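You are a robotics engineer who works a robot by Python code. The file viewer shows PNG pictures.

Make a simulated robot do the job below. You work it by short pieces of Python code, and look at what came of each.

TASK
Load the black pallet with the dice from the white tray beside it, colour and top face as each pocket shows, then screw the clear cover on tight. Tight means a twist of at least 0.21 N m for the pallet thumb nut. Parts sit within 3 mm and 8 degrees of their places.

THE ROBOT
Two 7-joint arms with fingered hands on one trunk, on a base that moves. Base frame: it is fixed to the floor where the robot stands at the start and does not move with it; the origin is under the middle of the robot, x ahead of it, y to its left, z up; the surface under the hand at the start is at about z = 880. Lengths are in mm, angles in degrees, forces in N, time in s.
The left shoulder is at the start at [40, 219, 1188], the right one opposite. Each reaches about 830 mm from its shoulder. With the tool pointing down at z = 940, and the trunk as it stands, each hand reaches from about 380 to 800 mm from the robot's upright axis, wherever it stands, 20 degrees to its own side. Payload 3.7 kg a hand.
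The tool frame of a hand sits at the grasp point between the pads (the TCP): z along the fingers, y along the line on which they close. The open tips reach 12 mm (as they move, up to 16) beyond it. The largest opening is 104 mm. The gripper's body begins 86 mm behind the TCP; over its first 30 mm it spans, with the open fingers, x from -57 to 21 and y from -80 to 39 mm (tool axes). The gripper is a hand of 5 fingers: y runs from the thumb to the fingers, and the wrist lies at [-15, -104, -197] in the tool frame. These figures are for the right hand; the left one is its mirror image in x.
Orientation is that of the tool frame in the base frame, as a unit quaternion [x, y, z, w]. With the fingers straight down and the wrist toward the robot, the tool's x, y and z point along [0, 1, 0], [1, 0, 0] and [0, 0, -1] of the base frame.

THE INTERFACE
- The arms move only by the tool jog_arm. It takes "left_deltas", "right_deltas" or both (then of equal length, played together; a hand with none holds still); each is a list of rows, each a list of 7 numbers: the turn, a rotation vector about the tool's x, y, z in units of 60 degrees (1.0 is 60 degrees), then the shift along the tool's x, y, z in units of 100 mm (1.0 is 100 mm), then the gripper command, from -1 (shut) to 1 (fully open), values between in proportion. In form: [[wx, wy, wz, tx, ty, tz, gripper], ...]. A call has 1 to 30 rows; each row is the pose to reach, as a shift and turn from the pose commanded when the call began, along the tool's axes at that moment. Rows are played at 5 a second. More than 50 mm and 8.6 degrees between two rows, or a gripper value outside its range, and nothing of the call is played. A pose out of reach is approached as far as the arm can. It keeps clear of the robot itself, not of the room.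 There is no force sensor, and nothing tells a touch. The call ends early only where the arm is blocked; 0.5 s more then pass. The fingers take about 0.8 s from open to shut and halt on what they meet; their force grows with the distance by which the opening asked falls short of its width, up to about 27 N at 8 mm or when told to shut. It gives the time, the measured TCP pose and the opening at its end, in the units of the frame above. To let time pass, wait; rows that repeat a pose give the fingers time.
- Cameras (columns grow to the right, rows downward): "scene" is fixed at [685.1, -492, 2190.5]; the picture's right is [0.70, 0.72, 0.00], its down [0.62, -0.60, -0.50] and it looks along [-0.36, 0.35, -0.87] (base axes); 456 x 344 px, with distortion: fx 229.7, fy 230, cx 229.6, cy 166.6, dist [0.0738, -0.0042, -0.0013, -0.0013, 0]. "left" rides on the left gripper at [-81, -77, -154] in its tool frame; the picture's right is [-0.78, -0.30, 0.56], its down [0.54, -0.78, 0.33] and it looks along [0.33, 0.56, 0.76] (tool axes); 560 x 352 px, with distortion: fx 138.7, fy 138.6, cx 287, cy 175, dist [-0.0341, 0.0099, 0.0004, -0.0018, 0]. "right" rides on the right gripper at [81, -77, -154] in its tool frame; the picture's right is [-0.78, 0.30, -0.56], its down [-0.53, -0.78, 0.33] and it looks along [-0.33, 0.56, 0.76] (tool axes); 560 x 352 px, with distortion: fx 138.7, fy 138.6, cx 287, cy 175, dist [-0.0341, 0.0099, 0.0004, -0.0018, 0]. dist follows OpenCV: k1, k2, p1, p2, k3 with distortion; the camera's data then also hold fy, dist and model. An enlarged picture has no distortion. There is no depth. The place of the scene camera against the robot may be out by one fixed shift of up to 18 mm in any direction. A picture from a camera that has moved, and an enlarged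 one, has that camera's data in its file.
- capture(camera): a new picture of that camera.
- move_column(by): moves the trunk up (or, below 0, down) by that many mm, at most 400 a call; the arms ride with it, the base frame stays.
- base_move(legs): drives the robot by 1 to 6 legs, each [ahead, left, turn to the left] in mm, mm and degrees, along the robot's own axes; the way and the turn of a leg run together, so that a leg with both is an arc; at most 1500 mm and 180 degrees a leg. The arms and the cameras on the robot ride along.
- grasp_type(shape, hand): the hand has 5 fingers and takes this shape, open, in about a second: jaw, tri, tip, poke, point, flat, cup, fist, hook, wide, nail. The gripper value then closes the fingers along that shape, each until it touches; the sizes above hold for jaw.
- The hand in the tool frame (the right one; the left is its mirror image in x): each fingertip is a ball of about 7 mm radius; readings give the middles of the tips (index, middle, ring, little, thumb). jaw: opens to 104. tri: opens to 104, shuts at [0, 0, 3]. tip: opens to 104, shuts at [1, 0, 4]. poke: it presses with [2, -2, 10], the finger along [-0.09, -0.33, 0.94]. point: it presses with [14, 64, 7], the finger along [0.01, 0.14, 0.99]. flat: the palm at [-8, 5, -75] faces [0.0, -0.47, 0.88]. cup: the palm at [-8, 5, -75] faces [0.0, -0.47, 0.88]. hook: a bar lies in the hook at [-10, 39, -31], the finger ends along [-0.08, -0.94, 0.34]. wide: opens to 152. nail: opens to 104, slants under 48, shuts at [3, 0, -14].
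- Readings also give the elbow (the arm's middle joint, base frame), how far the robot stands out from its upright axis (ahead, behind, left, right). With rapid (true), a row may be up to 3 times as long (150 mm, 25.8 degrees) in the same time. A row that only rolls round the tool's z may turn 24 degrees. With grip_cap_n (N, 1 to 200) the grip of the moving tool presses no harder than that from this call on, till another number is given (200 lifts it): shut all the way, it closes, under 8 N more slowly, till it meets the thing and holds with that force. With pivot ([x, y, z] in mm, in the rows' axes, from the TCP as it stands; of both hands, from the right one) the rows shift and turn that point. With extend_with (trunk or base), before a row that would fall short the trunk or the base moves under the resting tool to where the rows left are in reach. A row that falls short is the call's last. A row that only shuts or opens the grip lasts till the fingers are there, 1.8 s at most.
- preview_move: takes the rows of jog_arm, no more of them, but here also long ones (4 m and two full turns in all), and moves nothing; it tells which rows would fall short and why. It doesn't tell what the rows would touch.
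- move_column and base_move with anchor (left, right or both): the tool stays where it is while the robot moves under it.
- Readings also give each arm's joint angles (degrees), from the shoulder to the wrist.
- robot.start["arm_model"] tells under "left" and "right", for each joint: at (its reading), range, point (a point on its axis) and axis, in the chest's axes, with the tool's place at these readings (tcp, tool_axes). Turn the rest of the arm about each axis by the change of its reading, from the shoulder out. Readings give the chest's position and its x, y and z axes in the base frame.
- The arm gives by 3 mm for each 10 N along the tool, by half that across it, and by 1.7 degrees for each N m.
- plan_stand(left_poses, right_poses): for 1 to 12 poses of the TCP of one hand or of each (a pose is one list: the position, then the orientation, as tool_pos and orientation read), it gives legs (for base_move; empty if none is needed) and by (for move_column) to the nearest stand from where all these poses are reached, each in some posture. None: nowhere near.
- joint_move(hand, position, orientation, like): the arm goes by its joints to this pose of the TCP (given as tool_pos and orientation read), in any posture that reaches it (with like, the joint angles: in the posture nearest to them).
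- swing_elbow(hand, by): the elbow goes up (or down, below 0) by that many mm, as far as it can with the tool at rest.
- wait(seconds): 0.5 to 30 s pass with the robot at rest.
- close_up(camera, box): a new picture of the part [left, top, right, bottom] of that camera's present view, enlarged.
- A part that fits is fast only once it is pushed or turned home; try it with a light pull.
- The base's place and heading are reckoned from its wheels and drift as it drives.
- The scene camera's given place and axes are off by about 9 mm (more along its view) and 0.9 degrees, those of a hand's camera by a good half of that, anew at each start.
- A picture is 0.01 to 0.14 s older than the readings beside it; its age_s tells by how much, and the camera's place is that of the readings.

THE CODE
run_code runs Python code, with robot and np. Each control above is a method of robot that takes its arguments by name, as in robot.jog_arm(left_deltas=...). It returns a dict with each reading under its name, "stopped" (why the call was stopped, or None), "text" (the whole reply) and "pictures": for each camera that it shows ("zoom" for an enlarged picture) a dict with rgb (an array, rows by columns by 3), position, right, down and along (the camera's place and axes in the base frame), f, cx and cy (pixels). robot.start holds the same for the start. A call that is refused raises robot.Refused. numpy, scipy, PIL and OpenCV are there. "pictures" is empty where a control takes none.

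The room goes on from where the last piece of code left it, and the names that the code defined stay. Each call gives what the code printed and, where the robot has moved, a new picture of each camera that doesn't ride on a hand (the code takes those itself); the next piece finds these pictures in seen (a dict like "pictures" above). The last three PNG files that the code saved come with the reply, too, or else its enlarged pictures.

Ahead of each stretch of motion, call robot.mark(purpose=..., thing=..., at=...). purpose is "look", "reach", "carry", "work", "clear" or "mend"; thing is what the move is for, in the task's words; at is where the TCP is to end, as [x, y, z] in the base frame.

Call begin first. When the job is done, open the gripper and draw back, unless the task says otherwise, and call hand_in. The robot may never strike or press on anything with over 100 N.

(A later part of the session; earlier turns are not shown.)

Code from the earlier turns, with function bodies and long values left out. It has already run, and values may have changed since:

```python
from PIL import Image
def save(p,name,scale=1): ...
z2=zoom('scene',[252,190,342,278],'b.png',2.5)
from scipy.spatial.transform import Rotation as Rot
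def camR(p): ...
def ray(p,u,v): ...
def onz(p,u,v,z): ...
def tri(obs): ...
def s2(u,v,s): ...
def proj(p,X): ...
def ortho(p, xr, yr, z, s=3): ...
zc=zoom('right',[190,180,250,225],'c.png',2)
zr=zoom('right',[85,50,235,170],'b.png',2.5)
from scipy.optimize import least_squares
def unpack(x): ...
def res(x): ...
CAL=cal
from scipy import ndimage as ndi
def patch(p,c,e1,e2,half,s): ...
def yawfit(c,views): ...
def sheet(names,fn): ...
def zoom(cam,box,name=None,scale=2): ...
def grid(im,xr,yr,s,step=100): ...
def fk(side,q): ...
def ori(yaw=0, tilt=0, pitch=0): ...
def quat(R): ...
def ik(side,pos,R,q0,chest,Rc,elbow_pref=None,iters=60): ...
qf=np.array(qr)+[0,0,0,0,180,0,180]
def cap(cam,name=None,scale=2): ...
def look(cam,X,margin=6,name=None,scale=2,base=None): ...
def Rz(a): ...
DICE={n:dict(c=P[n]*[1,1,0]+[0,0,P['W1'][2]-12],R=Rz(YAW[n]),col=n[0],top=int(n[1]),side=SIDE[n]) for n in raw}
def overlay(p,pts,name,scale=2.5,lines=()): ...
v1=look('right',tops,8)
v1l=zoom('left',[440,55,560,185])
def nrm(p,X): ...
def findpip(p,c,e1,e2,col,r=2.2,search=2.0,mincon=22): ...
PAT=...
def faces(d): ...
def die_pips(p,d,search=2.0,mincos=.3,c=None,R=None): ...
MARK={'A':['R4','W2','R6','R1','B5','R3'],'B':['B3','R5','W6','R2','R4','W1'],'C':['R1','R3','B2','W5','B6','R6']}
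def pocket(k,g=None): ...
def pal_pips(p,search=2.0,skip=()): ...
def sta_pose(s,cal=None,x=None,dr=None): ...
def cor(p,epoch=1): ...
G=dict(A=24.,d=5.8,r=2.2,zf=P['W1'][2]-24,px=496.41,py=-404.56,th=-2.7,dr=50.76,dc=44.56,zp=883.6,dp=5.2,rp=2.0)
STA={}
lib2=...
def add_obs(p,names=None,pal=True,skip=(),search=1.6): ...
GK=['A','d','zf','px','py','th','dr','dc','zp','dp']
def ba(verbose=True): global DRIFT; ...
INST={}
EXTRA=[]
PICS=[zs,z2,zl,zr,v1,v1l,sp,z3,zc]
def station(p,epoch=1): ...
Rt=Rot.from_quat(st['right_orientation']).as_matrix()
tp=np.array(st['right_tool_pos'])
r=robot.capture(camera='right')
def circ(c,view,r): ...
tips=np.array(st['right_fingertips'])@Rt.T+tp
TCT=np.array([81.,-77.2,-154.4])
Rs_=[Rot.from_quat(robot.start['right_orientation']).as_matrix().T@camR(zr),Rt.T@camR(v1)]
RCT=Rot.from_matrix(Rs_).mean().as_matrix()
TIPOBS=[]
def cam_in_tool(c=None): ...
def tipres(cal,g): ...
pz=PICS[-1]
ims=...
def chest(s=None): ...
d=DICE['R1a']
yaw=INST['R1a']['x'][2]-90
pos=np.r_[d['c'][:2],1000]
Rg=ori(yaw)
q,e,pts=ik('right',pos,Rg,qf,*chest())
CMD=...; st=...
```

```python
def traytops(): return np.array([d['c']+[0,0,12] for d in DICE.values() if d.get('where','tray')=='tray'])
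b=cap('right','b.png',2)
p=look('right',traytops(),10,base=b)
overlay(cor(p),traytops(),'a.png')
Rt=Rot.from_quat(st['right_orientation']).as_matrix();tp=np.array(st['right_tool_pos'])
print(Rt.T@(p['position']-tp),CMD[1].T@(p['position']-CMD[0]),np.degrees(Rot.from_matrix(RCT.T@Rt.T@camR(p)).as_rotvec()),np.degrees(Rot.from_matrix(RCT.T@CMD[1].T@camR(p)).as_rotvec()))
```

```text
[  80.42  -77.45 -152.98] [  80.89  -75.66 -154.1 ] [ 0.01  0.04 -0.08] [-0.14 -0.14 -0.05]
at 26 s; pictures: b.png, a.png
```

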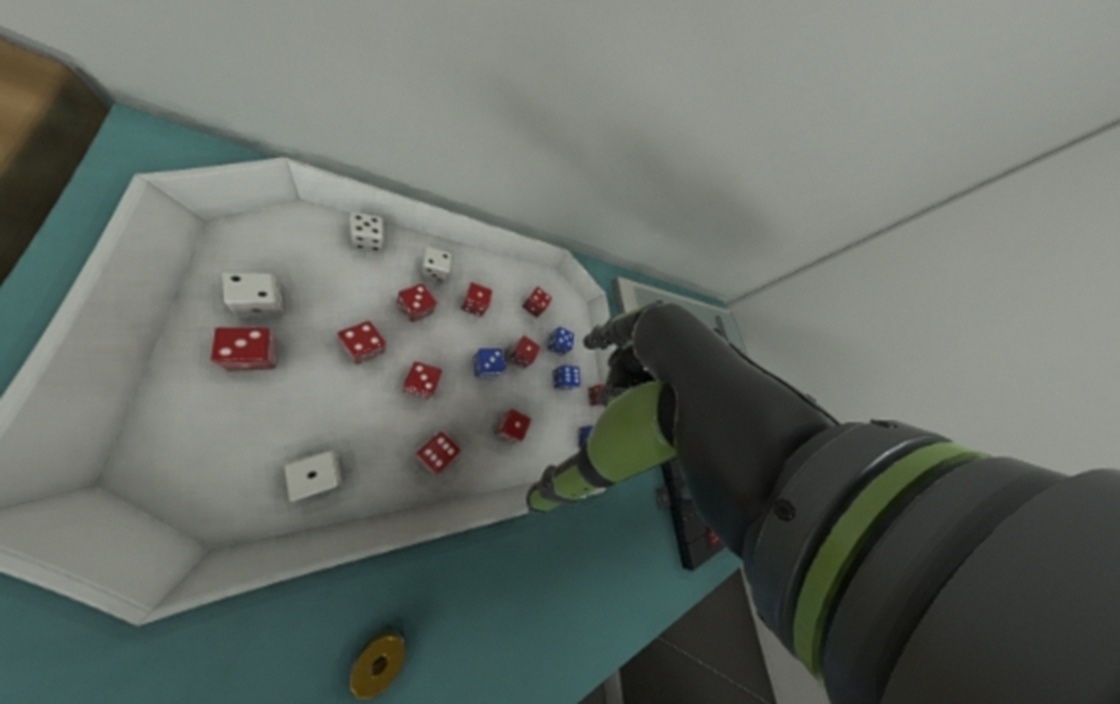

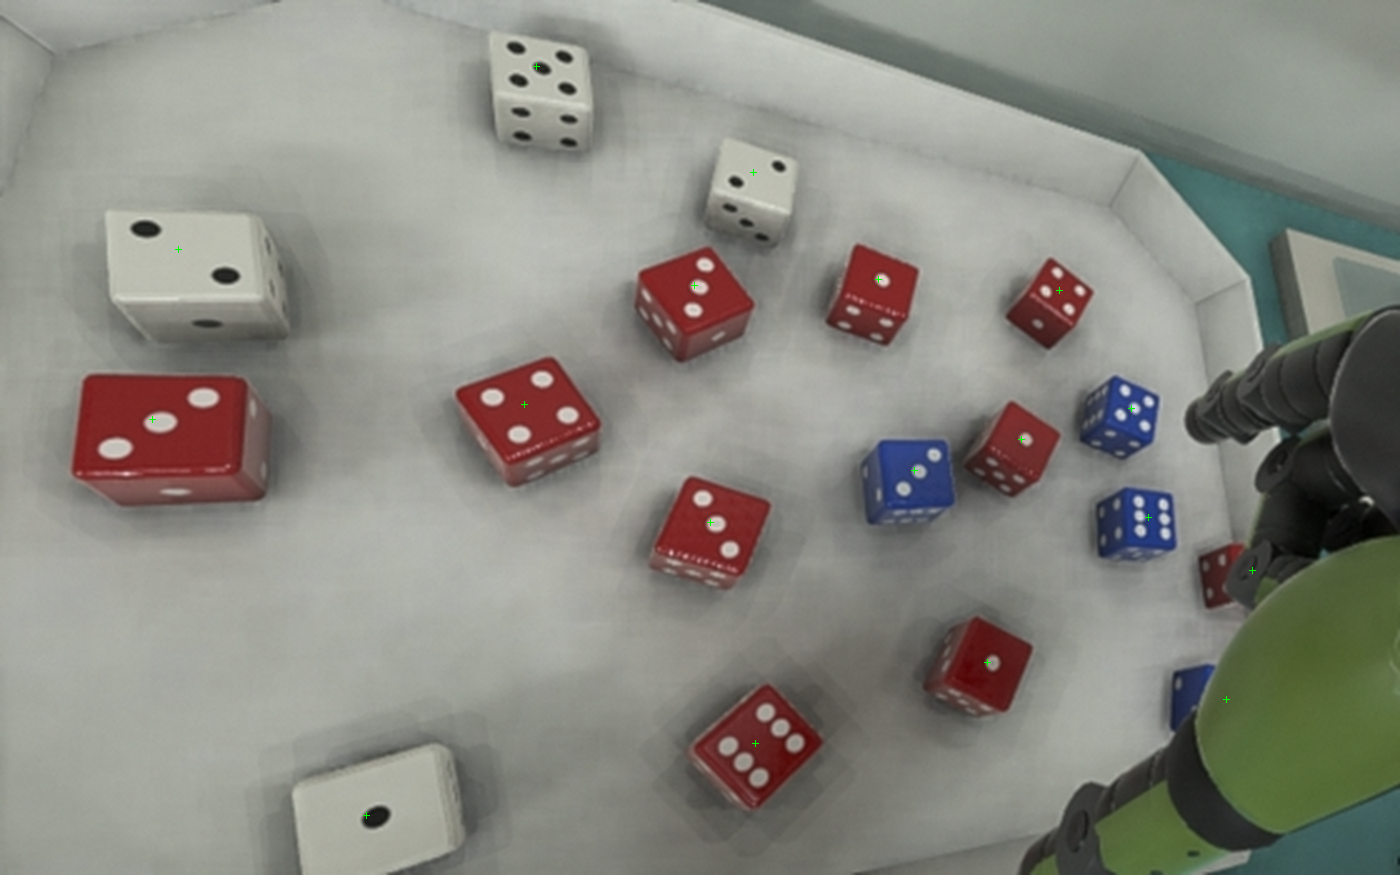

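```python
p2=look('right',[DICE[n]['c']+[0,0,12] for n in('R1a','R6','R3b','B3a','B6','R1c')],10,base=b)
print(add_obs(p,pal=False,search=2.2),add_obs(p2,pal=False,search=2.2));ba();PICS+=[p,p2]
print(station(p)['x'],tipres(CAL,G))
lib3=r'''
from scipy.interpolate import PchipInterpolator
LOG=[]
def gval(gap): return float(np.clip(2*gap/GMAX-1,-1,1))
def play(poses,grips,**kw):
    """poses: list of (pos,R) in the base frame"""
    global st,GRIP
    p0,R0_=CMD;rows=[]
    for (p,R),g in zip(poses,grips):
        rows.append([float(v) for v in np.r_[np.degrees(Rot.from_matrix(R0_.T@R).as_rotvec())/60,R0_.T@(p-p0)/100,g]])
    st=robot.jog_arm(right_deltas=rows,**kw)
    GRIP=grips[-1]
    CMD[0],CMD[1]=np.array(poses[-1][0],float),poses[-1][1].copy()
    e=np.array(st['right_tool_pos'])-CMD[0];er=np.degrees(Rot.from_matrix(Rot.from_quat(st['right_orientation']).as_matrix()@CMD[1].T).as_rotvec())
    LOG.append((st['time'],CMD[0].copy(),e,er))
    print(f"t={st['time']} rows={len(rows)} cmd={CMD[0]} err={e} rot={er} gap={st['right_finger_gap']} q={np.round(st['right_joint angles'])} stop={st['stopped']}")
    if st['stopped'] or np.linalg.norm(e)>6: print(st['text']);raise RuntimeError('stopped or off')
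    return st
def path(way,step=42,ang=7.5,rnd=25,ease=(1,1)):
    """way: list of (pos,R) after the present pose; corners rounded; gives rows and their share of the way"""
    pts=[CMD[0]]+[np.array(w[0],float) for w in way];Rs=[CMD[1]]+[w[1] for w in way]
    P_=[];Q=[];Us=[]
    for i in range(len(pts)-1):
        rv=Rot.from_matrix(Rs[i].T@Rs[i+1]).as_rotvec();n=max(2,int(max(np.linalg.norm(pts[i+1]-pts[i]),np.degrees(np.linalg.norm(rv))*3)))
        for u in np.arange(n)/n: P_.append(pts[i]+u*(pts[i+1]-pts[i]));Q.append(Rs[i]@Rot.from_rotvec(u*rv).as_matrix());Us.append(i+u)
    P_.append(pts[-1]);Q.append(Rs[-1]);Us.append(len(pts)-1);P_=np.array(P_);N=len(P_)
    if rnd and len(pts)>2:
        cs=np.vstack([np.zeros(3),np.cumsum(P_,0)]);k=np.minimum(np.minimum(np.arange(N),N-1-np.arange(N)),rnd);i=np.arange(N)
        P_=(cs[i+k+1]-cs[i-k])/(2*k+1)[:,None]
    da=np.degrees((Rot.from_matrix(np.array(Q[:-1])).inv()*Rot.from_matrix(np.array(Q[1:]))).magnitude())
    c=np.r_[0,np.cumsum(np.maximum(np.linalg.norm(np.diff(P_,axis=0),axis=1)/step,da/ang)+1e-9)]
    T=c[-1]
    for n in range(max(1,int(np.ceil(T))),200):
        w=np.ones(n)
        if n>1:
            if ease[0]: w[0]=.5
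            if ease[1]: w[-1]=.35
        if n>3 and ease[1]: w[-2]=.75
        if T*w.max()/w.sum()<=1.0: break
    s=np.cumsum(w)/w.sum()*T;idx=np.interp(s,c,np.arange(N));out=[]
    for x in idx:
        i=min(int(x),N-2);u=x-i
        out.append((P_[i]+u*(P_[i+1]-P_[i]),Q[i]@Rot.from_rotvec(u*Rot.from_matrix(Q[i].T@Q[i+1]).as_rotvec()).as_matrix()))
    out[-1]=(pts[-1],Rs[-1])
    return out,np.interp(idx,np.arange(N),Us)
def go(way,grip=None,gfrom=0.,gto=None,step=42,ang=7.5,rnd=25,ease=(1,1),**kw):
    rows,us=path(way,step,ang,rnd,ease);g1=GRIP if grip is None else grip;gto=len(way) if gto is None else gto
    gs=[GRIP+(g1-GRIP)*float(np.clip((u-gfrom)/(gto-gfrom),0,1)) for u in us]
    assert len(rows)<=30,len(rows)
    return play(rows,gs,**kw)
def tool_est(p):
    """tool pose behind a right-hand picture, after the fit"""
    R,t=sta_pose(station(p));Rc,tc=cam_in_tool();Rt=R@Rc.T;return t-Rt@tc,Rt
'''
exec(lib3)
GMAX=104;GRIP=1.0
d=DICE['R1a'];yaw=INST['R1a']['x'][2]-90;print(d['c'],yaw)
robot.mark(purpose='reach',thing='red die showing 1',at=(d['c']+[0,0,8]).tolist())
go([(np.r_[d['c'][:2],932],ori(yaw))],grip=gval(38),gto=.8)
print(st['right_fingertips'])
```

```text
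75 34
n 811 rms 0.35 right [-0.17  0.37  0.28  0.52 -3.46 -2.73] sd [0.11 0.08 0.13 0.56 0.61 0.97] drift [-0.14 -0.62  0.26]
{'A': (24.05, 0.06), 'd': (5.79, 0.02), 'zf': (882.21, 1.3), 'px': (496.85, 1.25), 'py': (-397.87, 1.13), 'th': (-2.57, 0.17), 'dr': (50.11, 0.12), 'dc': (44.05, 0.1), 'zp': (886.81, 1.3), 'dp': (5.27, 0.02)}
[ 0.   -0.02 -0.08 -0.06  0.35  0.02] [-0.6  -0.29  0.3  -1.25]
[617.43 -14.49 894.23] -32.71894899172225
t=28.5 rows=2 cmd=[617.43 -14.49 932.  ] err=[-1.63 -0.01  0.6 ] rot=[ 0.1   0.05 -0.05] gap=55.3 q=[  92.   55. -104.  116.   54.  -96.  119.] stop=None
[[0.4, 30.2, 3.3], [-8.5, -2.9, -46.5], [-24.6, -6.8, -56.2], [-36.6, -7.5, -62.6], [0.2, -37.7, 3.2]]
at 29 s; pictures: scene, 056_zoom.png
```

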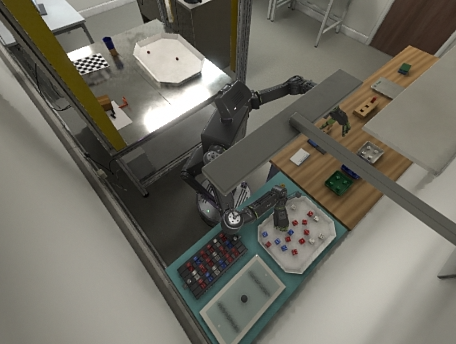

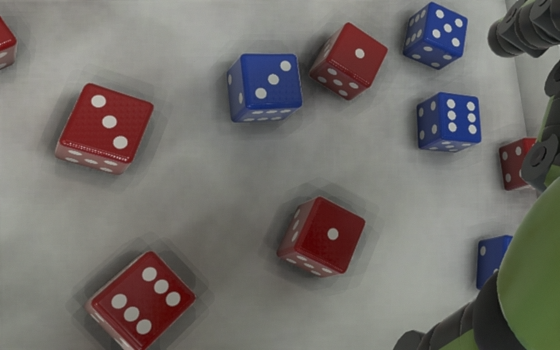

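```python
b=cap('right')
p=look('right',[DICE[n]['c']+[0,0,12] for n in('R1a','R6','R3b','B3a','R1c')],14,base=b,name='a.png')
pw=look('right',traytops(),10,base=b)
print(add_obs(p,pal=False,search=2.2),add_obs(pw,pal=False,search=2.2));ba();PICS+=[p,pw]
print(station(p)['x'],tipres(CAL,G))
te,Re=tool_est(p);print(te-CMD[0],np.degrees(Rot.from_matrix(Re@CMD[1].T).as_rotvec()))
print(DICE['R1a']['c'],INST['R1a'])
q=cor(look('right',[te+Re@[0,30,3],te+Re@[0,-30,3]],14,base=b))
overlay(q,[te+Re@[0,y,3.5] for y in(-30,-26,-20,0,20,26,30)],'b.png',2)
print(robot.preview_move(right_deltas=[[0,0,0,0,0,0,GRIP]])['text'])
```

```text
53 86
n 950 rms 0.36 right [-0.17  0.4   0.27  0.46 -3.38 -2.63] sd [0.1  0.07 0.13 0.54 0.58 0.92] drift [-0.09 -0.75  0.26]
{'A': (24.05, 0.05), 'd': (5.79, 0.01), 'zf': (881.87, 1.11), 'px': (496.98, 1.21), 'py': (-398.32, 0.89), 'th': (-2.58, 0.17), 'dr': (50.14, 0.09), 'dc': (44.08, 0.08), 'zp': (886.45, 1.12), 'dp': (5.27, 0.02)}
[-0.05  0.03 -0.04 -0.29  0.09  0.1 ] [-0.67 -0.43  0.25 -1.31]
[-0.59 -0.14  0.5 ] [ 0.19  0.12 -0.05]
[617.63 -14.71 893.89] {'x': array([617.63, -14.71,  57.23]), 'where': 'tray', 'sd': array([0.41, 0.46, 0.4 ])}
every row is in reach
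right fingertips at the last pose, as now bent (base frame): [[640.0, -29.0, 928.0], [610.0, -20.0, 979.0], [598.0, -32.0, 988.0], [591.0, -41.0, 994.0], [593.0, 1.0, 929.0]]
at 29 s; pictures: scene, a.png, b.png
```

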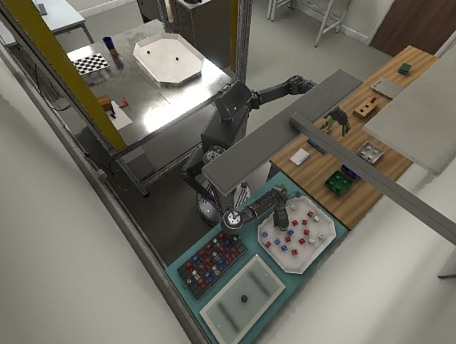

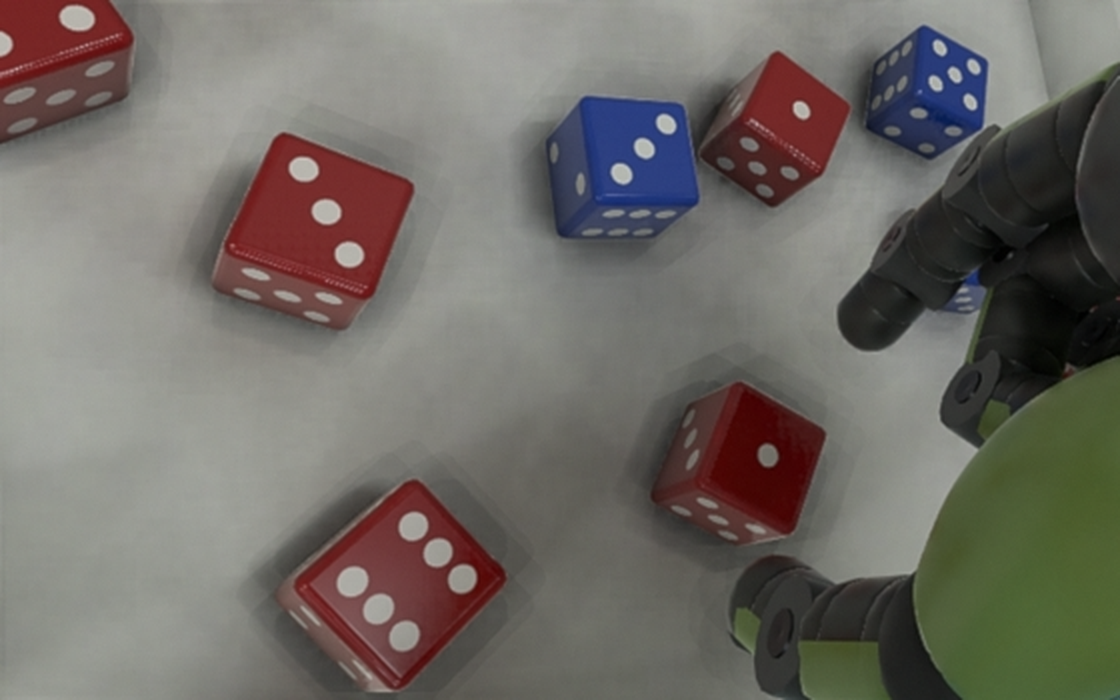

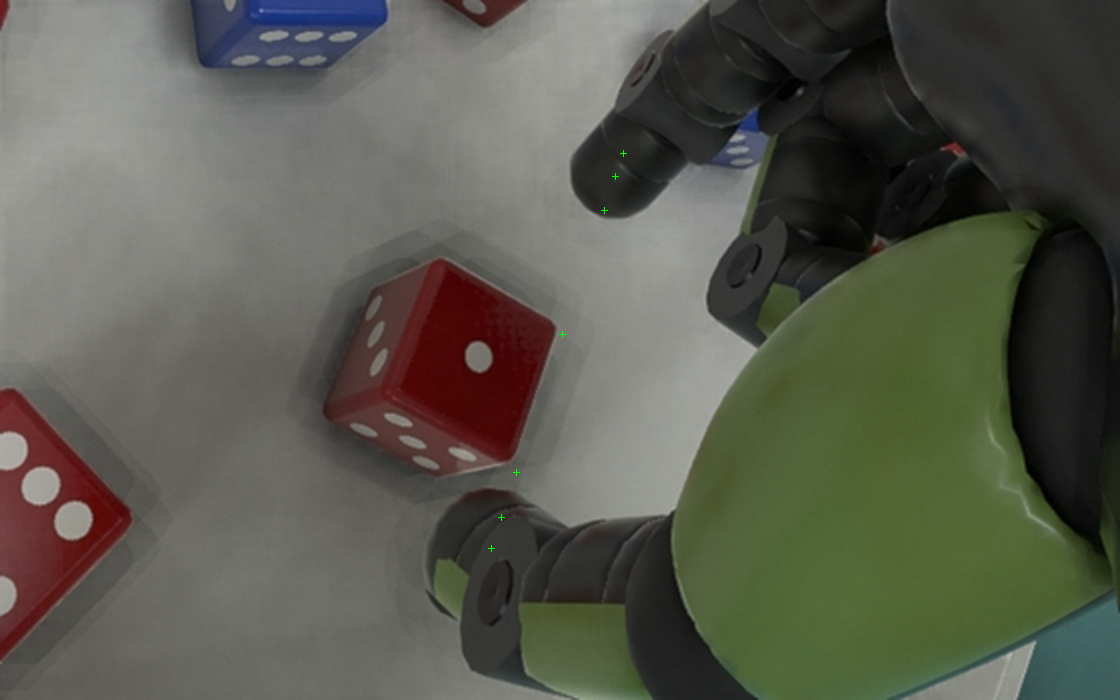

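```python
d=DICE['R1a'];yaw=INST['R1a']['x'][2]-90;Rg=ori(yaw)
gp=d['c']+[0,0,9]-(te-CMD[0])*0.5
go([(gp,Rg)],step=20);print(st['right_fingertips'])
play([(gp,Rg)],[-1],grip_cap_n=10);print(st['right_fingertips'])
b=cap('right');q=cor(look('right',[d['c']],20,base=b,name='a.png'))
```

```text
t=29.6 rows=2 cmd=[617.92 -14.64 902.64] err=[-0.32  1.74 -0.04] rot=[ 0.1   0.05 -0.1 ] gap=38.8 q=[  89.   54. -105.  114.   50.  -94.  121.] stop=None
[[-0.1, 26.1, 3.5], [-9.5, -4.4, -47.2], [-25.3, -6.6, -54.5], [-36.2, -7.7, -61.7], [-0.4, -27.1, 3.9]]
t=30.9 rows=1 cmd=[617.92 -14.64 902.64] err=[ 0.08  0.44 -0.74] rot=[ 0.1   0.05 -0.  ] gap=19.0 q=[  88.   54. -105.  114.   50.  -94.  121.] stop=None
[[0.0, 14.5, 4.0], [-8.3, -3.4, -49.1], [-25.4, -6.7, -57.2], [-36.3, -7.6, -64.2], [-0.2, -19.4, 2.1]]
at 31 s; pictures: scene, a.png
```

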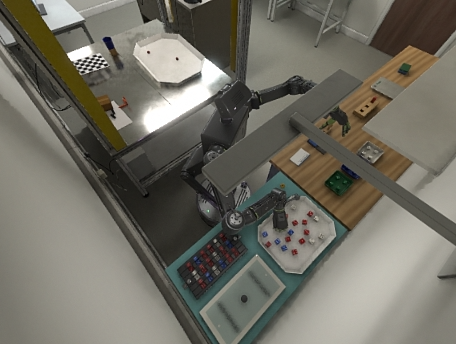

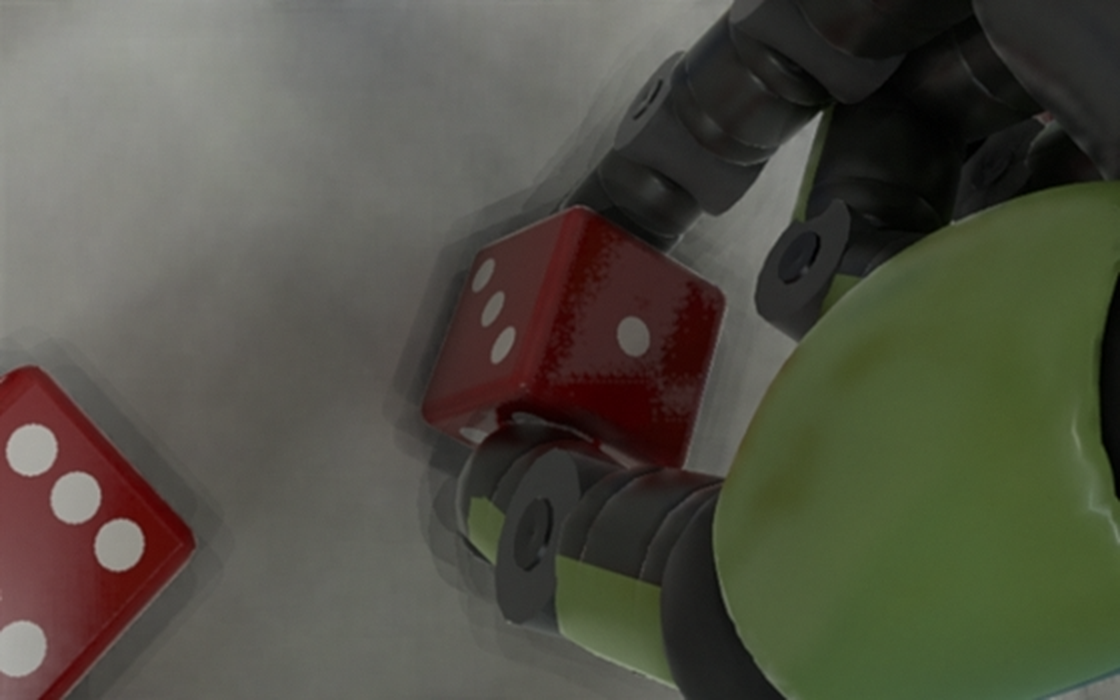

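```python
lib4=r'''
def pipness(p,col):
    im=p['rgb'].astype(float)
    return {'R':(im[...,1]+im[...,2])/2,'B':(im[...,0]+im[...,1])/2,'W':255-im.mean(2)}[col]
def fit_die(p,d,c0,R0_,rng=6,sp=(3,6),show=None):
    """6-dof pose of a die in a corrected zoom picture, in the base frame"""
    dist=np.linalg.norm(c0-p['position']);rp=G['r']*p['f']/dist
    g=pipness(p,d['col']);k=ndi.gaussian_filter(g,rp*.45)-ndi.gaussian_filter(g,rp*1.0);k=np.clip(k,-10,25)
    v=(c0-p['position'])/dist;a=np.cross(v,p['down']);a/=np.linalg.norm(a);b=np.cross(v,a)
    FP=[]
    for kk,s,val in faces(d):
        n=R0_[:,kk]*s
        if -n@v<.25: continue
        i1,i2=(kk+1)%3,(kk+2)%3
        FP.append([np.array([n*G['A']/2+G['d']*(i*R0_[:,i1]+j*R0_[:,i2]) for i,j in pat]) for pat in PAT[val]])
    best=(-1e9,)
    for x in np.arange(-rng,rng+.1,.75):
        for y in np.arange(-rng,rng+.1,.75):
            c=c0+x*a+y*b;sc=-.15*(x*x+y*y)
            for F_ in FP: sc+=max(ndi.map_coordinates(k,proj(p,c+L)[:,::-1].T,order=1).sum() for L in F_)
            if sc>best[0]: best=(sc,c)
    c=best[1];R=R0_
    for it,srch in enumerate((2.4,1.6,1.2)):
        ob=die_pips(p,d,srch,.22,c,R)
        if len(ob)<2: print('too few pips',len(ob));return None
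        L=np.array([f*G['A']/2+gg*G['d'] for f,gg,_,_ in ob]);XY=np.array([o[2] for o in ob]);SG=np.array([o[3] for o in ob])*.7
        def res(x):
            Rr=Rot.from_rotvec(np.radians(x[3:])).as_matrix()@R0_
            return np.r_[((nrm(p,c0+x[:3]+L@Rr.T)-XY)/SG[:,None]).ravel(),x[:3]/sp[0],x[3:]/sp[1]]
        s=least_squares(res,np.r_[c-c0,np.degrees(Rot.from_matrix(R@R0_.T).as_rotvec())],loss='soft_l1',f_scale=2)
        c=c0+s.x[:3];R=Rot.from_rotvec(np.radians(s.x[3:])).as_matrix()@R0_
    sd=np.sqrt(np.diag(np.linalg.inv(s.jac.T@s.jac)))
    print(f'die fit: pips {len(ob)} rms {np.sqrt(np.mean(s.fun[:-6]**2)):.2f} shift {s.x[:3]} turn {s.x[3:]} sd {sd}')
    return c,R
def cube_lines(c,R,view,h=11.6):
    out=[]
    for k in range(3):
        for s in(-1,1):
            n=R[:,k]*s
            if n@(view-c-n*12)>0:
                a,b=R[:,(k+1)%3],R[:,(k+2)%3]
                out.append(np.array([c+n*h+h*(i*a+j*b) for i,j in((1,1),(1,-1),(-1,-1),(-1,1),(1,1))]))
    return out
def pocket_line(k,z=8,h=13):
    return np.array([pocket(k)+Rz(G['th'])@[i*h,j*h,z] for i,j in((1,1),(1,-1),(-1,-1),(-1,1),(1,1))])
'''
exec(lib4)
te,Re=tool_est(q)
f=fit_die(q,d,d['c'],d['R'])
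HELD=dict(n='R1a',c=Re.T@(f[0]-te),R=Re.T@f[1]);print(HELD, te-CMD[0])
d['where']='hand'
k='C0';Rp=ori(G['th']);tgt=pocket(k)+[0,0,12]-Rp@HELD['c']
robot.mark(purpose='carry',thing='red die showing 1',at=tgt.tolist())
go([(np.r_[CMD[0][:2],960],CMD[1]),(np.r_[tgt[:2],960],Rp),(tgt+[0,0,20],Rp)]);print(st['right_fingertips'])
b=cap('right','b.png');q=cor(look('right',[tgt,pocket('B0'),pocket('C1')],14,base=b,name='a.png'))
```

```text
die fit: pips 4 rms 0.11 shift [-1.24 -0.42  1.43] turn [0.3  0.25 0.8 ] sd [0.12 0.41 0.65 0.46 0.32 0.38]
{'n': 'R1a', 'c': array([-3.12, -2.48, 10.96]), 'R': array([[ 1.  , -0.02, -0.  ],
       [-0.02, -1.  ,  0.01],
       [-0.  , -0.01, -1.  ]])} [2.26 0.79 3.64]
t=33.5 rows=10 cmd=[ 554.64 -287.47  929.41] err=[-1.74 -1.03  1.69] rot=[0.08 0.08 0.15] gap=18.3 q=[  96.  118. -106.  124.   58.  -53.   42.] stop=None
[[0.0, 14.5, 4.0], [-7.6, -1.5, -59.3], [-25.2, -4.9, -64.1], [-36.7, -4.9, -71.7], [-0.2, -19.4, 2.1]]
at 34 s; pictures: scene, b.png, a.png
```

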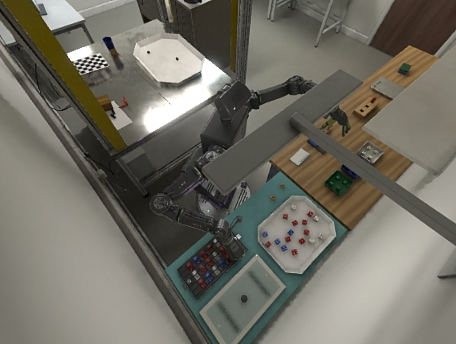

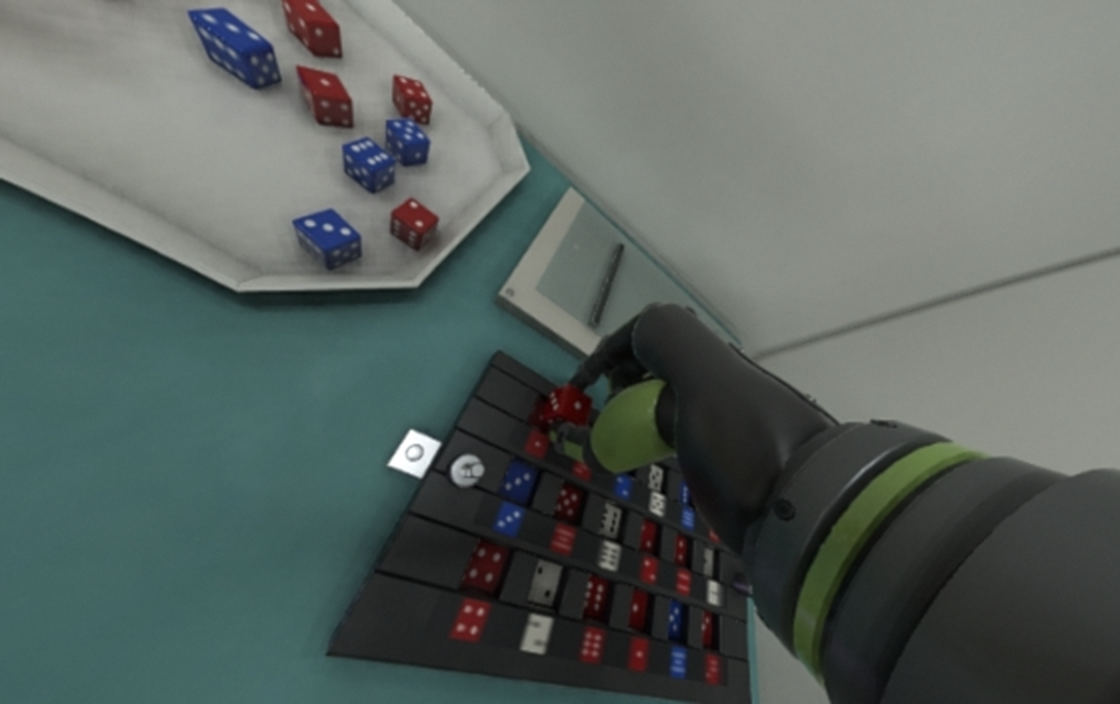

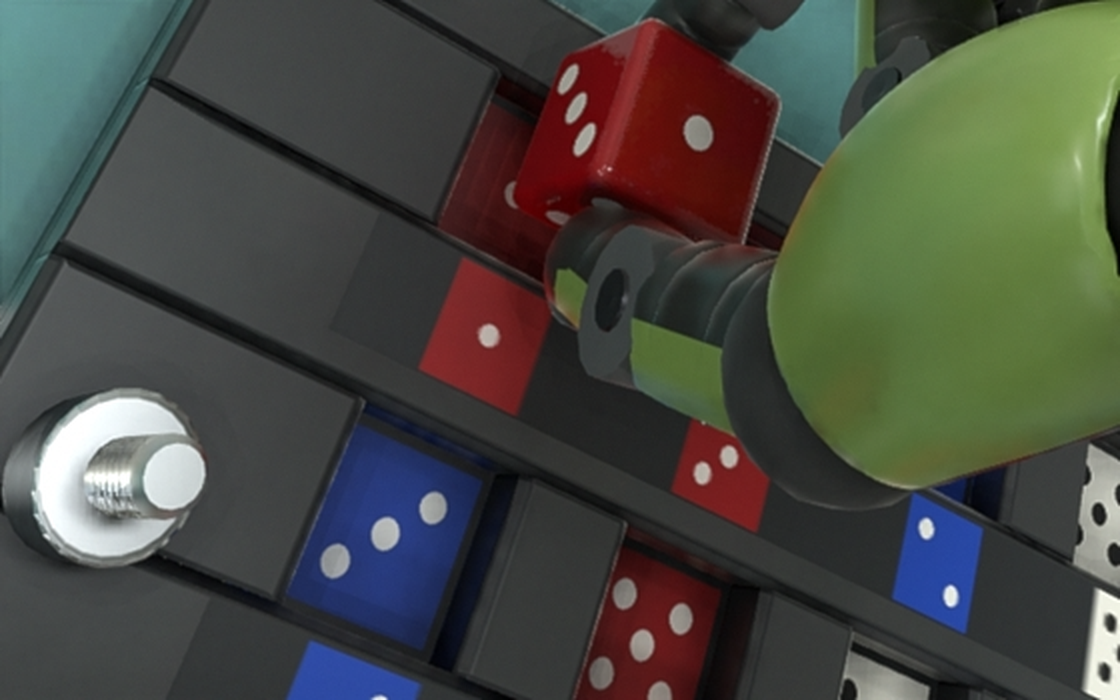

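```python
_station=station
def station(p,epoch=1): return p['sta'] if 'sta' in p else _station(p,epoch)
G.update(off=23.4,hl=8.3,dl=3.85,rl=1.55);GK+=['off','hl','dl']
def label(k): return pocket(k)+Rz(G['th'])@[-G['off'],0,G['hl']]
def lab_pips(p,search=1.5):
    out=[];R=Rz(G['th'])
    for rw in 'ABC':
        for j in range(6):
            k=f'{rw}{j}';m=MARK[rw][j];v=p['position']-label(k)
            if v[2]/np.linalg.norm(v)<.5: continue
            for a,b_ in PAT[int(m[1])][0]:
                X=findpip(p,label(k)+G['dl']*(a*R[:,0]+b_*R[:,1]),R[:,0],R[:,1],m[0],G['rl'],min(search,1.6),15)
                if X is not None: out.append((k,(a,b_),nrm(p,X)[0],0.3/p['f']))
    return out
src=lib2.replace("GK=['A','d','zf','px','py','th','dr','dc','zp','dp']","").replace("o1=31","o1=34").replace("x[21:31]","x[21:34]")
src=src.replace("F*[g['dr'],g['dc'],0]+Gg*g['dp'])","F*[g['dr'],g['dc'],0]+np.where(F[:,2:]>0,Gg*g['dl']+[-g['off'],0,g['hl']],Gg*g['dp']))")
src=src.replace("    return n\n","""        if p['cam']!='scene':
            for k,ab,xy,sg in lab_pips(q,search):
                OB.append(dict(s=s,inst=None,f=np.array(['ABC'.index(k[0])-1,2.5-int(k[1]),1.]),g=np.array([ab[0],ab[1],0.]),xy=xy,sg=sg));n+=1
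    return n
""")
exec(src)
def pips_of(k,lab=True):
    m=MARK[k[0]][int(k[1])];R=Rz(G['th'])
    return [pocket(k)+G['dp']*(a*R[:,0]+b_*R[:,1]) for a,b_ in PAT[int(m[1])][0]]+[label(k)+G['dl']*(a*R[:,0]+b_*R[:,1]) for a,b_ in PAT[int(m[1])][0]]
ALLK=[f'{r}{j}' for r in 'ABC' for j in range(6)]
pw=look('right',[pocket(k) for k in('A0','C0','A2','C2')]+[label('A0'),label('A2')],8,base=b)
overlay(cor(pw),np.vstack([pips_of(k) for k in ALLK]),'a.png',2.5)
```

```text
at 34 s; pictures: a.png
```

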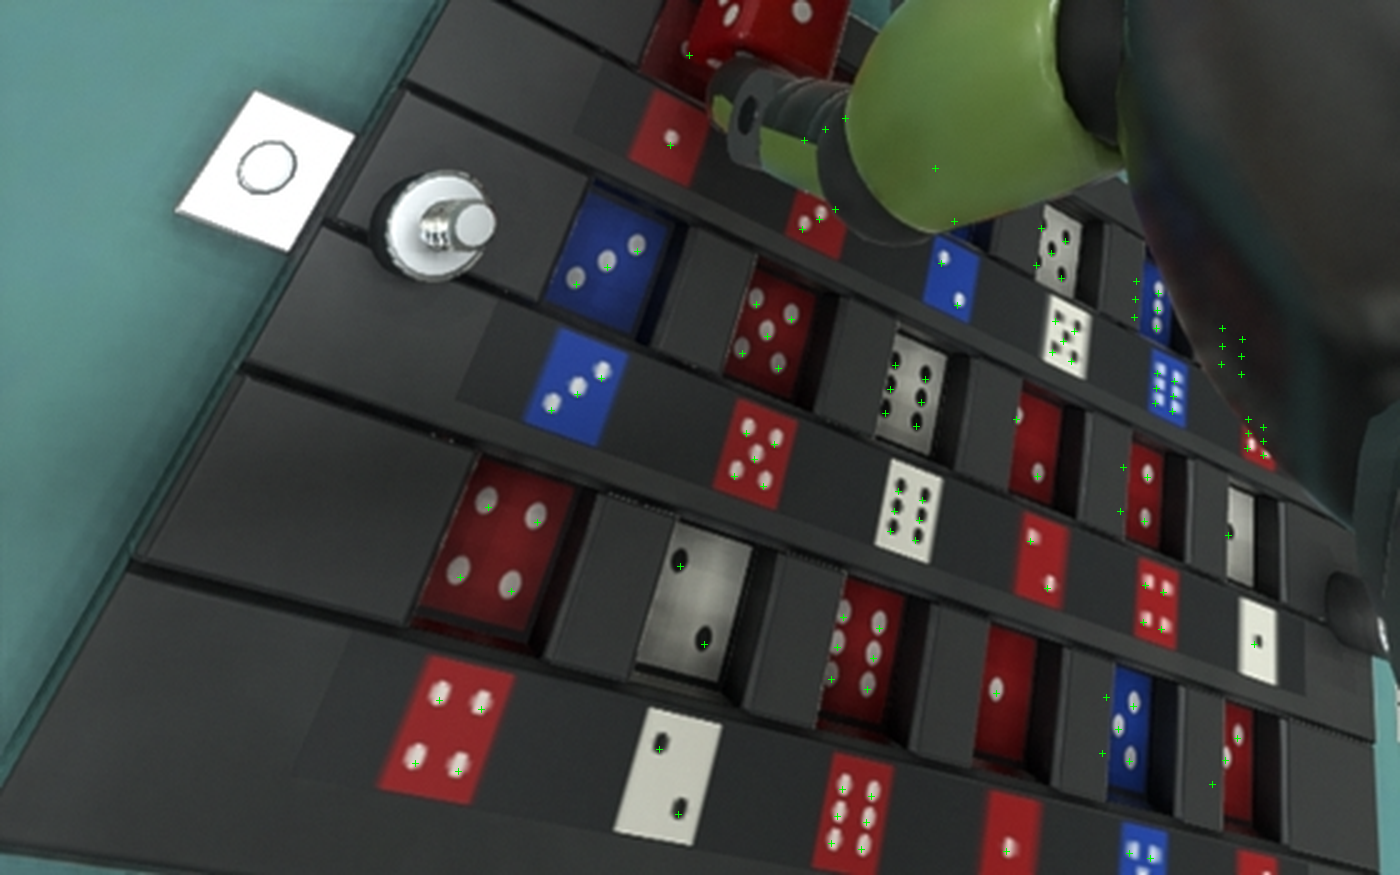

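```python
def rawpic(q):
    s=q['sta'];p=dict(q);p.pop('sta');p['position']=s['t'];p['right'],p['down'],p['along']=s['R'].T;return p
pd=rawpic(q)
pt=look('right',[DICE[n]['c'] for n in('B3b','R2','R4b','R1c')],10,base=b)
print(add_obs(pw,names=[],search=2),add_obs(pd,names=[],search=2),add_obs(pt,pal=False,search=2),add_obs(zc,names=[]));ba();PICS+=[pw,pd,pt]
print(station(pd)['x'],tipres(CAL,G))
q=cor(pd);te,Re=tool_est(q);print('tool-cmd',te-CMD[0],np.degrees(Rot.from_matrix(Re@CMD[1].T).as_rotvec()))
f=fit_die(q,d,te+Re@[-.5,-2.5,9],Re@HELD['R'])
HELD=dict(n='R1a',c=Re.T@(f[0]-te),R=Re.T@f[1]);print(HELD)
def misalign(R):
    # turn that brings the die square with the pallet
    Rp=Rz(G['th']);M=Rp.T@R;Q=np.round(M);assert abs(np.linalg.det(Q)-1)<1e-6,M
    return Rp@Q@R.T
print('to pocket',pocket(k)+[0,0,12]-f[0],np.degrees(Rot.from_matrix(misalign(f[1])).as_rotvec()))
overlay(q,[],'a.png',2,cube_lines(*f,q['position'])+[pocket_line(kk) for kk in('C0','B0','B1')])
for s in STA.values(): print(s['cam'],s['t'],s['x'])
```

```text
69 10 18 22
n 1069 rms 0.38 right [-0.11  0.34  0.18  0.63 -3.09 -2.49] sd [0.06 0.05 0.08 0.53 0.53 0.9 ] drift [ 0.88 -0.13  0.26]
{'A': (23.99, 0.04), 'd': (5.78, 0.01), 'zf': (882.74, 1.03), 'px': (498.01, 0.63), 'py': (-397.48, 0.63), 'th': (-2.44, 0.08), 'dr': (50.02, 0.06), 'dc': (43.98, 0.05), 'zp': (887.28, 1.03), 'dp': (5.26, 0.01), 'off': (23.12, 0.04), 'hl': (9.12, 0.05), 'dl': (3.83, 0.02)}
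[ 0.03  0.1   0.06 -0.18 -0.23 -0.4 ] [-0.6  -0.47  0.   -1.36]
tool-cmd [-0.18 -0.67  1.53] [0.08 0.17 0.11]
die fit: pips 4 rms 0.04 shift [ 1.46 -1.21  2.32] turn [-0.04 -0.23 -0.81] sd [0.34 0.35 0.74 0.49 0.41 0.43]
{'n': 'R1a', 'c': array([-1.65, -1.  ,  6.68]), 'R': array([[ 1.  , -0.01, -0.  ],
       [-0.01, -1.  ,  0.  ],
       [-0.  , -0.  , -1.  ]])}
to pocket [ -0.72  -0.01 -24.99] [-0.31 -0.38 -0.43]
right [ 392.9 -216.7 1345.5] [-0.06  0.01 -0.04 -0.01 -0.11 -0.14]
left [ 483.4  108.8 1358.7] [-0.05  0.04  0.02  0.02  0.11  0.1 ]
scene [ 685.1 -492.  2190.5] [0. 0. 0. 0. 0. 0.]
right [ 510.9   36.1 1345.4] [ 0.05  0.05  0.05  0.26 -0.12 -0.05]
left [ 459.1  370.5 1359.9] [ 0.09 -0.02 -0.   -0.   -0.13 -0.21]
right [ 510.9   36.1 1345.5] [0. 0. 0. 0. 0. 0.]
right [ 598.6   94.7 1154.2] [ 0.   -0.06 -0.07  0.22  0.37  0.17]
right [ 596.2   94.5 1087.3] [-0.07  0.01 -0.05 -0.25  0.13  0.54]
right [ 597.7   95.4 1057. ] [0. 0. 0. 0. 0. 0.]
right [ 600.05   96.64 1060.38] [0. 0. 0. 0. 0. 0.]
right [ 481.3 -203.7 1085.9] [ 0.03  0.1   0.06 -0.18 -0.23 -0.4 ]
at 34 s; pictures: a.png
```

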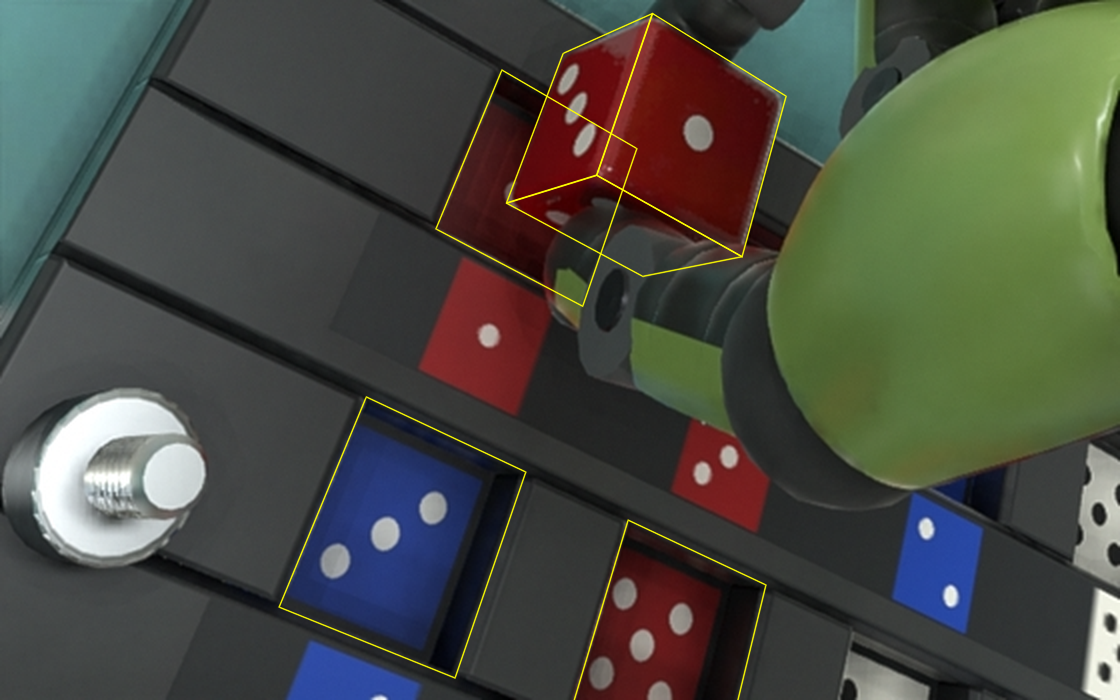

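```python
def seat(k,f,te,drop=1.2,rot=True):
    Rm=misalign(f[1]);rv=Rot.from_matrix(Rm).as_rotvec()
    if np.degrees(np.linalg.norm(rv[:2]))<1.5: Rm=Rot.from_rotvec([0,0,rv[2]]).as_matrix()
    newt=pocket(k)+[0,0,12+drop]-Rm@(f[0]-te)
    return CMD[0]+(newt-te),Rm@CMD[1]
pp,Rp=seat(k,f,te)
robot.mark(purpose='carry',thing='red die showing 1',at=pp.tolist())
go([(pp+[0,0,12],Rp),(pp,Rp)],step=12,rnd=3)
b=cap('right');pd=look('right',[pocket(k),pocket('B0'),pocket('C1')],14,base=b)
add_obs(pd,names=[]);ba(False);q=cor(pd);te,Re=tool_est(q);f=fit_die(q,d,te+Re@HELD['c'],Re@HELD['R'])
print('tool-cmd',te-CMD[0],'in hand',Re.T@(f[0]-te),'to pocket',pocket(k)+[0,0,12]-f[0])
overlay(q,[],'a.png',2,[pocket_line(kk) for kk in('C0','B0','B1')])
```

```text
t=34.6 rows=4 cmd=[ 553.94 -287.49  905.62] err=[ 0.16 -1.21  4.48] rot=[ 0.16 -0.   -0.15] gap=18.9 q=[  96.  118. -110.  122.   54.  -49.   46.] stop=None
die fit: pips 5 rms 0.47 shift [-0.26  0.14  0.36] turn [ 0.02  0.07 -0.32] sd [0.25 0.28 0.59 0.42 0.35 0.37]
tool-cmd [ 0.28 -1.78  3.17] in hand [-1.52 -1.26  6.31] to pocket [-0.54  0.73 -3.57]
at 35 s; pictures: scene, a.png
```

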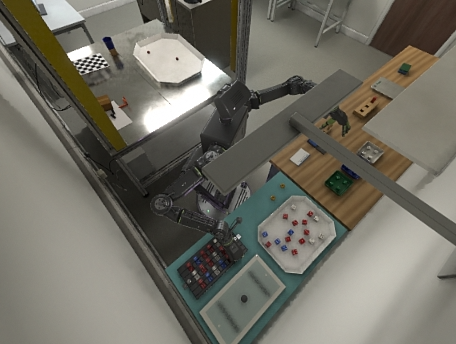

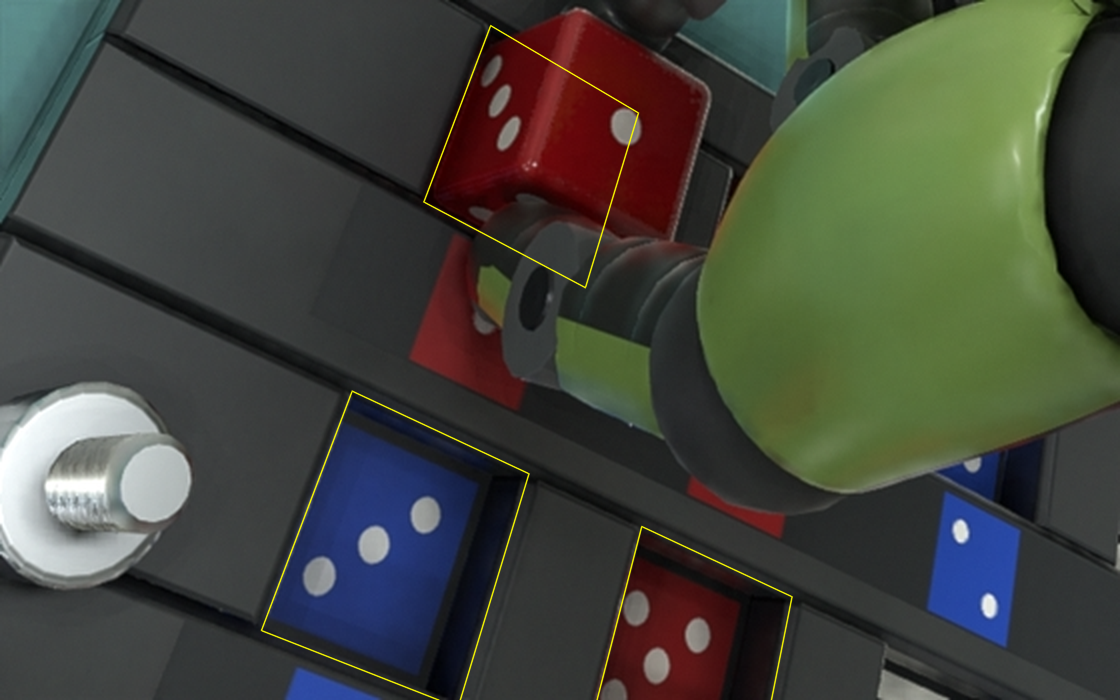

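```python
robot.mark(purpose='clear',thing='red die showing 1',at=CMD[0].tolist())
play([(CMD[0].copy(),CMD[1])],[gval(36)]);print(st['right_fingertips'])
b=cap('right');pd=look('right',[pocket(k),pocket('B0'),pocket('C1')],14,base=b)
add_obs(pd,names=[]);ba(False);q=cor(pd);te,Re=tool_est(q);f=fit_die(q,d,pocket(k)+[0,0,12],misalign(f[1])@f[1])
print('tool-cmd',te-CMD[0],'to pocket',pocket(k)+[0,0,12]-f[0])
overlay(q,[],'a.png',2,[pocket_line(kk) for kk in('C0','B0','B1')])
```

```text
t=36.1 rows=1 cmd=[ 553.94 -287.49  905.62] err=[ 0.36 -1.11  3.08] rot=[0.25 0.07 0.09] gap=39.9 q=[  95.  117. -110.  122.   54.  -50.   46.] stop=None
[[0.2, 25.5, 4.3], [-8.6, -4.4, -48.7], [-24.8, -6.8, -56.0], [-36.6, -8.1, -64.2], [0.2, -28.5, 3.6]]
die fit: pips 8 rms 0.42 shift [ 0.43 -0.11  0.38] turn [ 0.   -0.16 -0.12] sd [0.16 0.22 0.43 0.27 0.27 0.22]
tool-cmd [ 1.02 -0.85  3.19] to pocket [-0.43  0.11 -0.38]
at 36 s; pictures: scene, a.png
```

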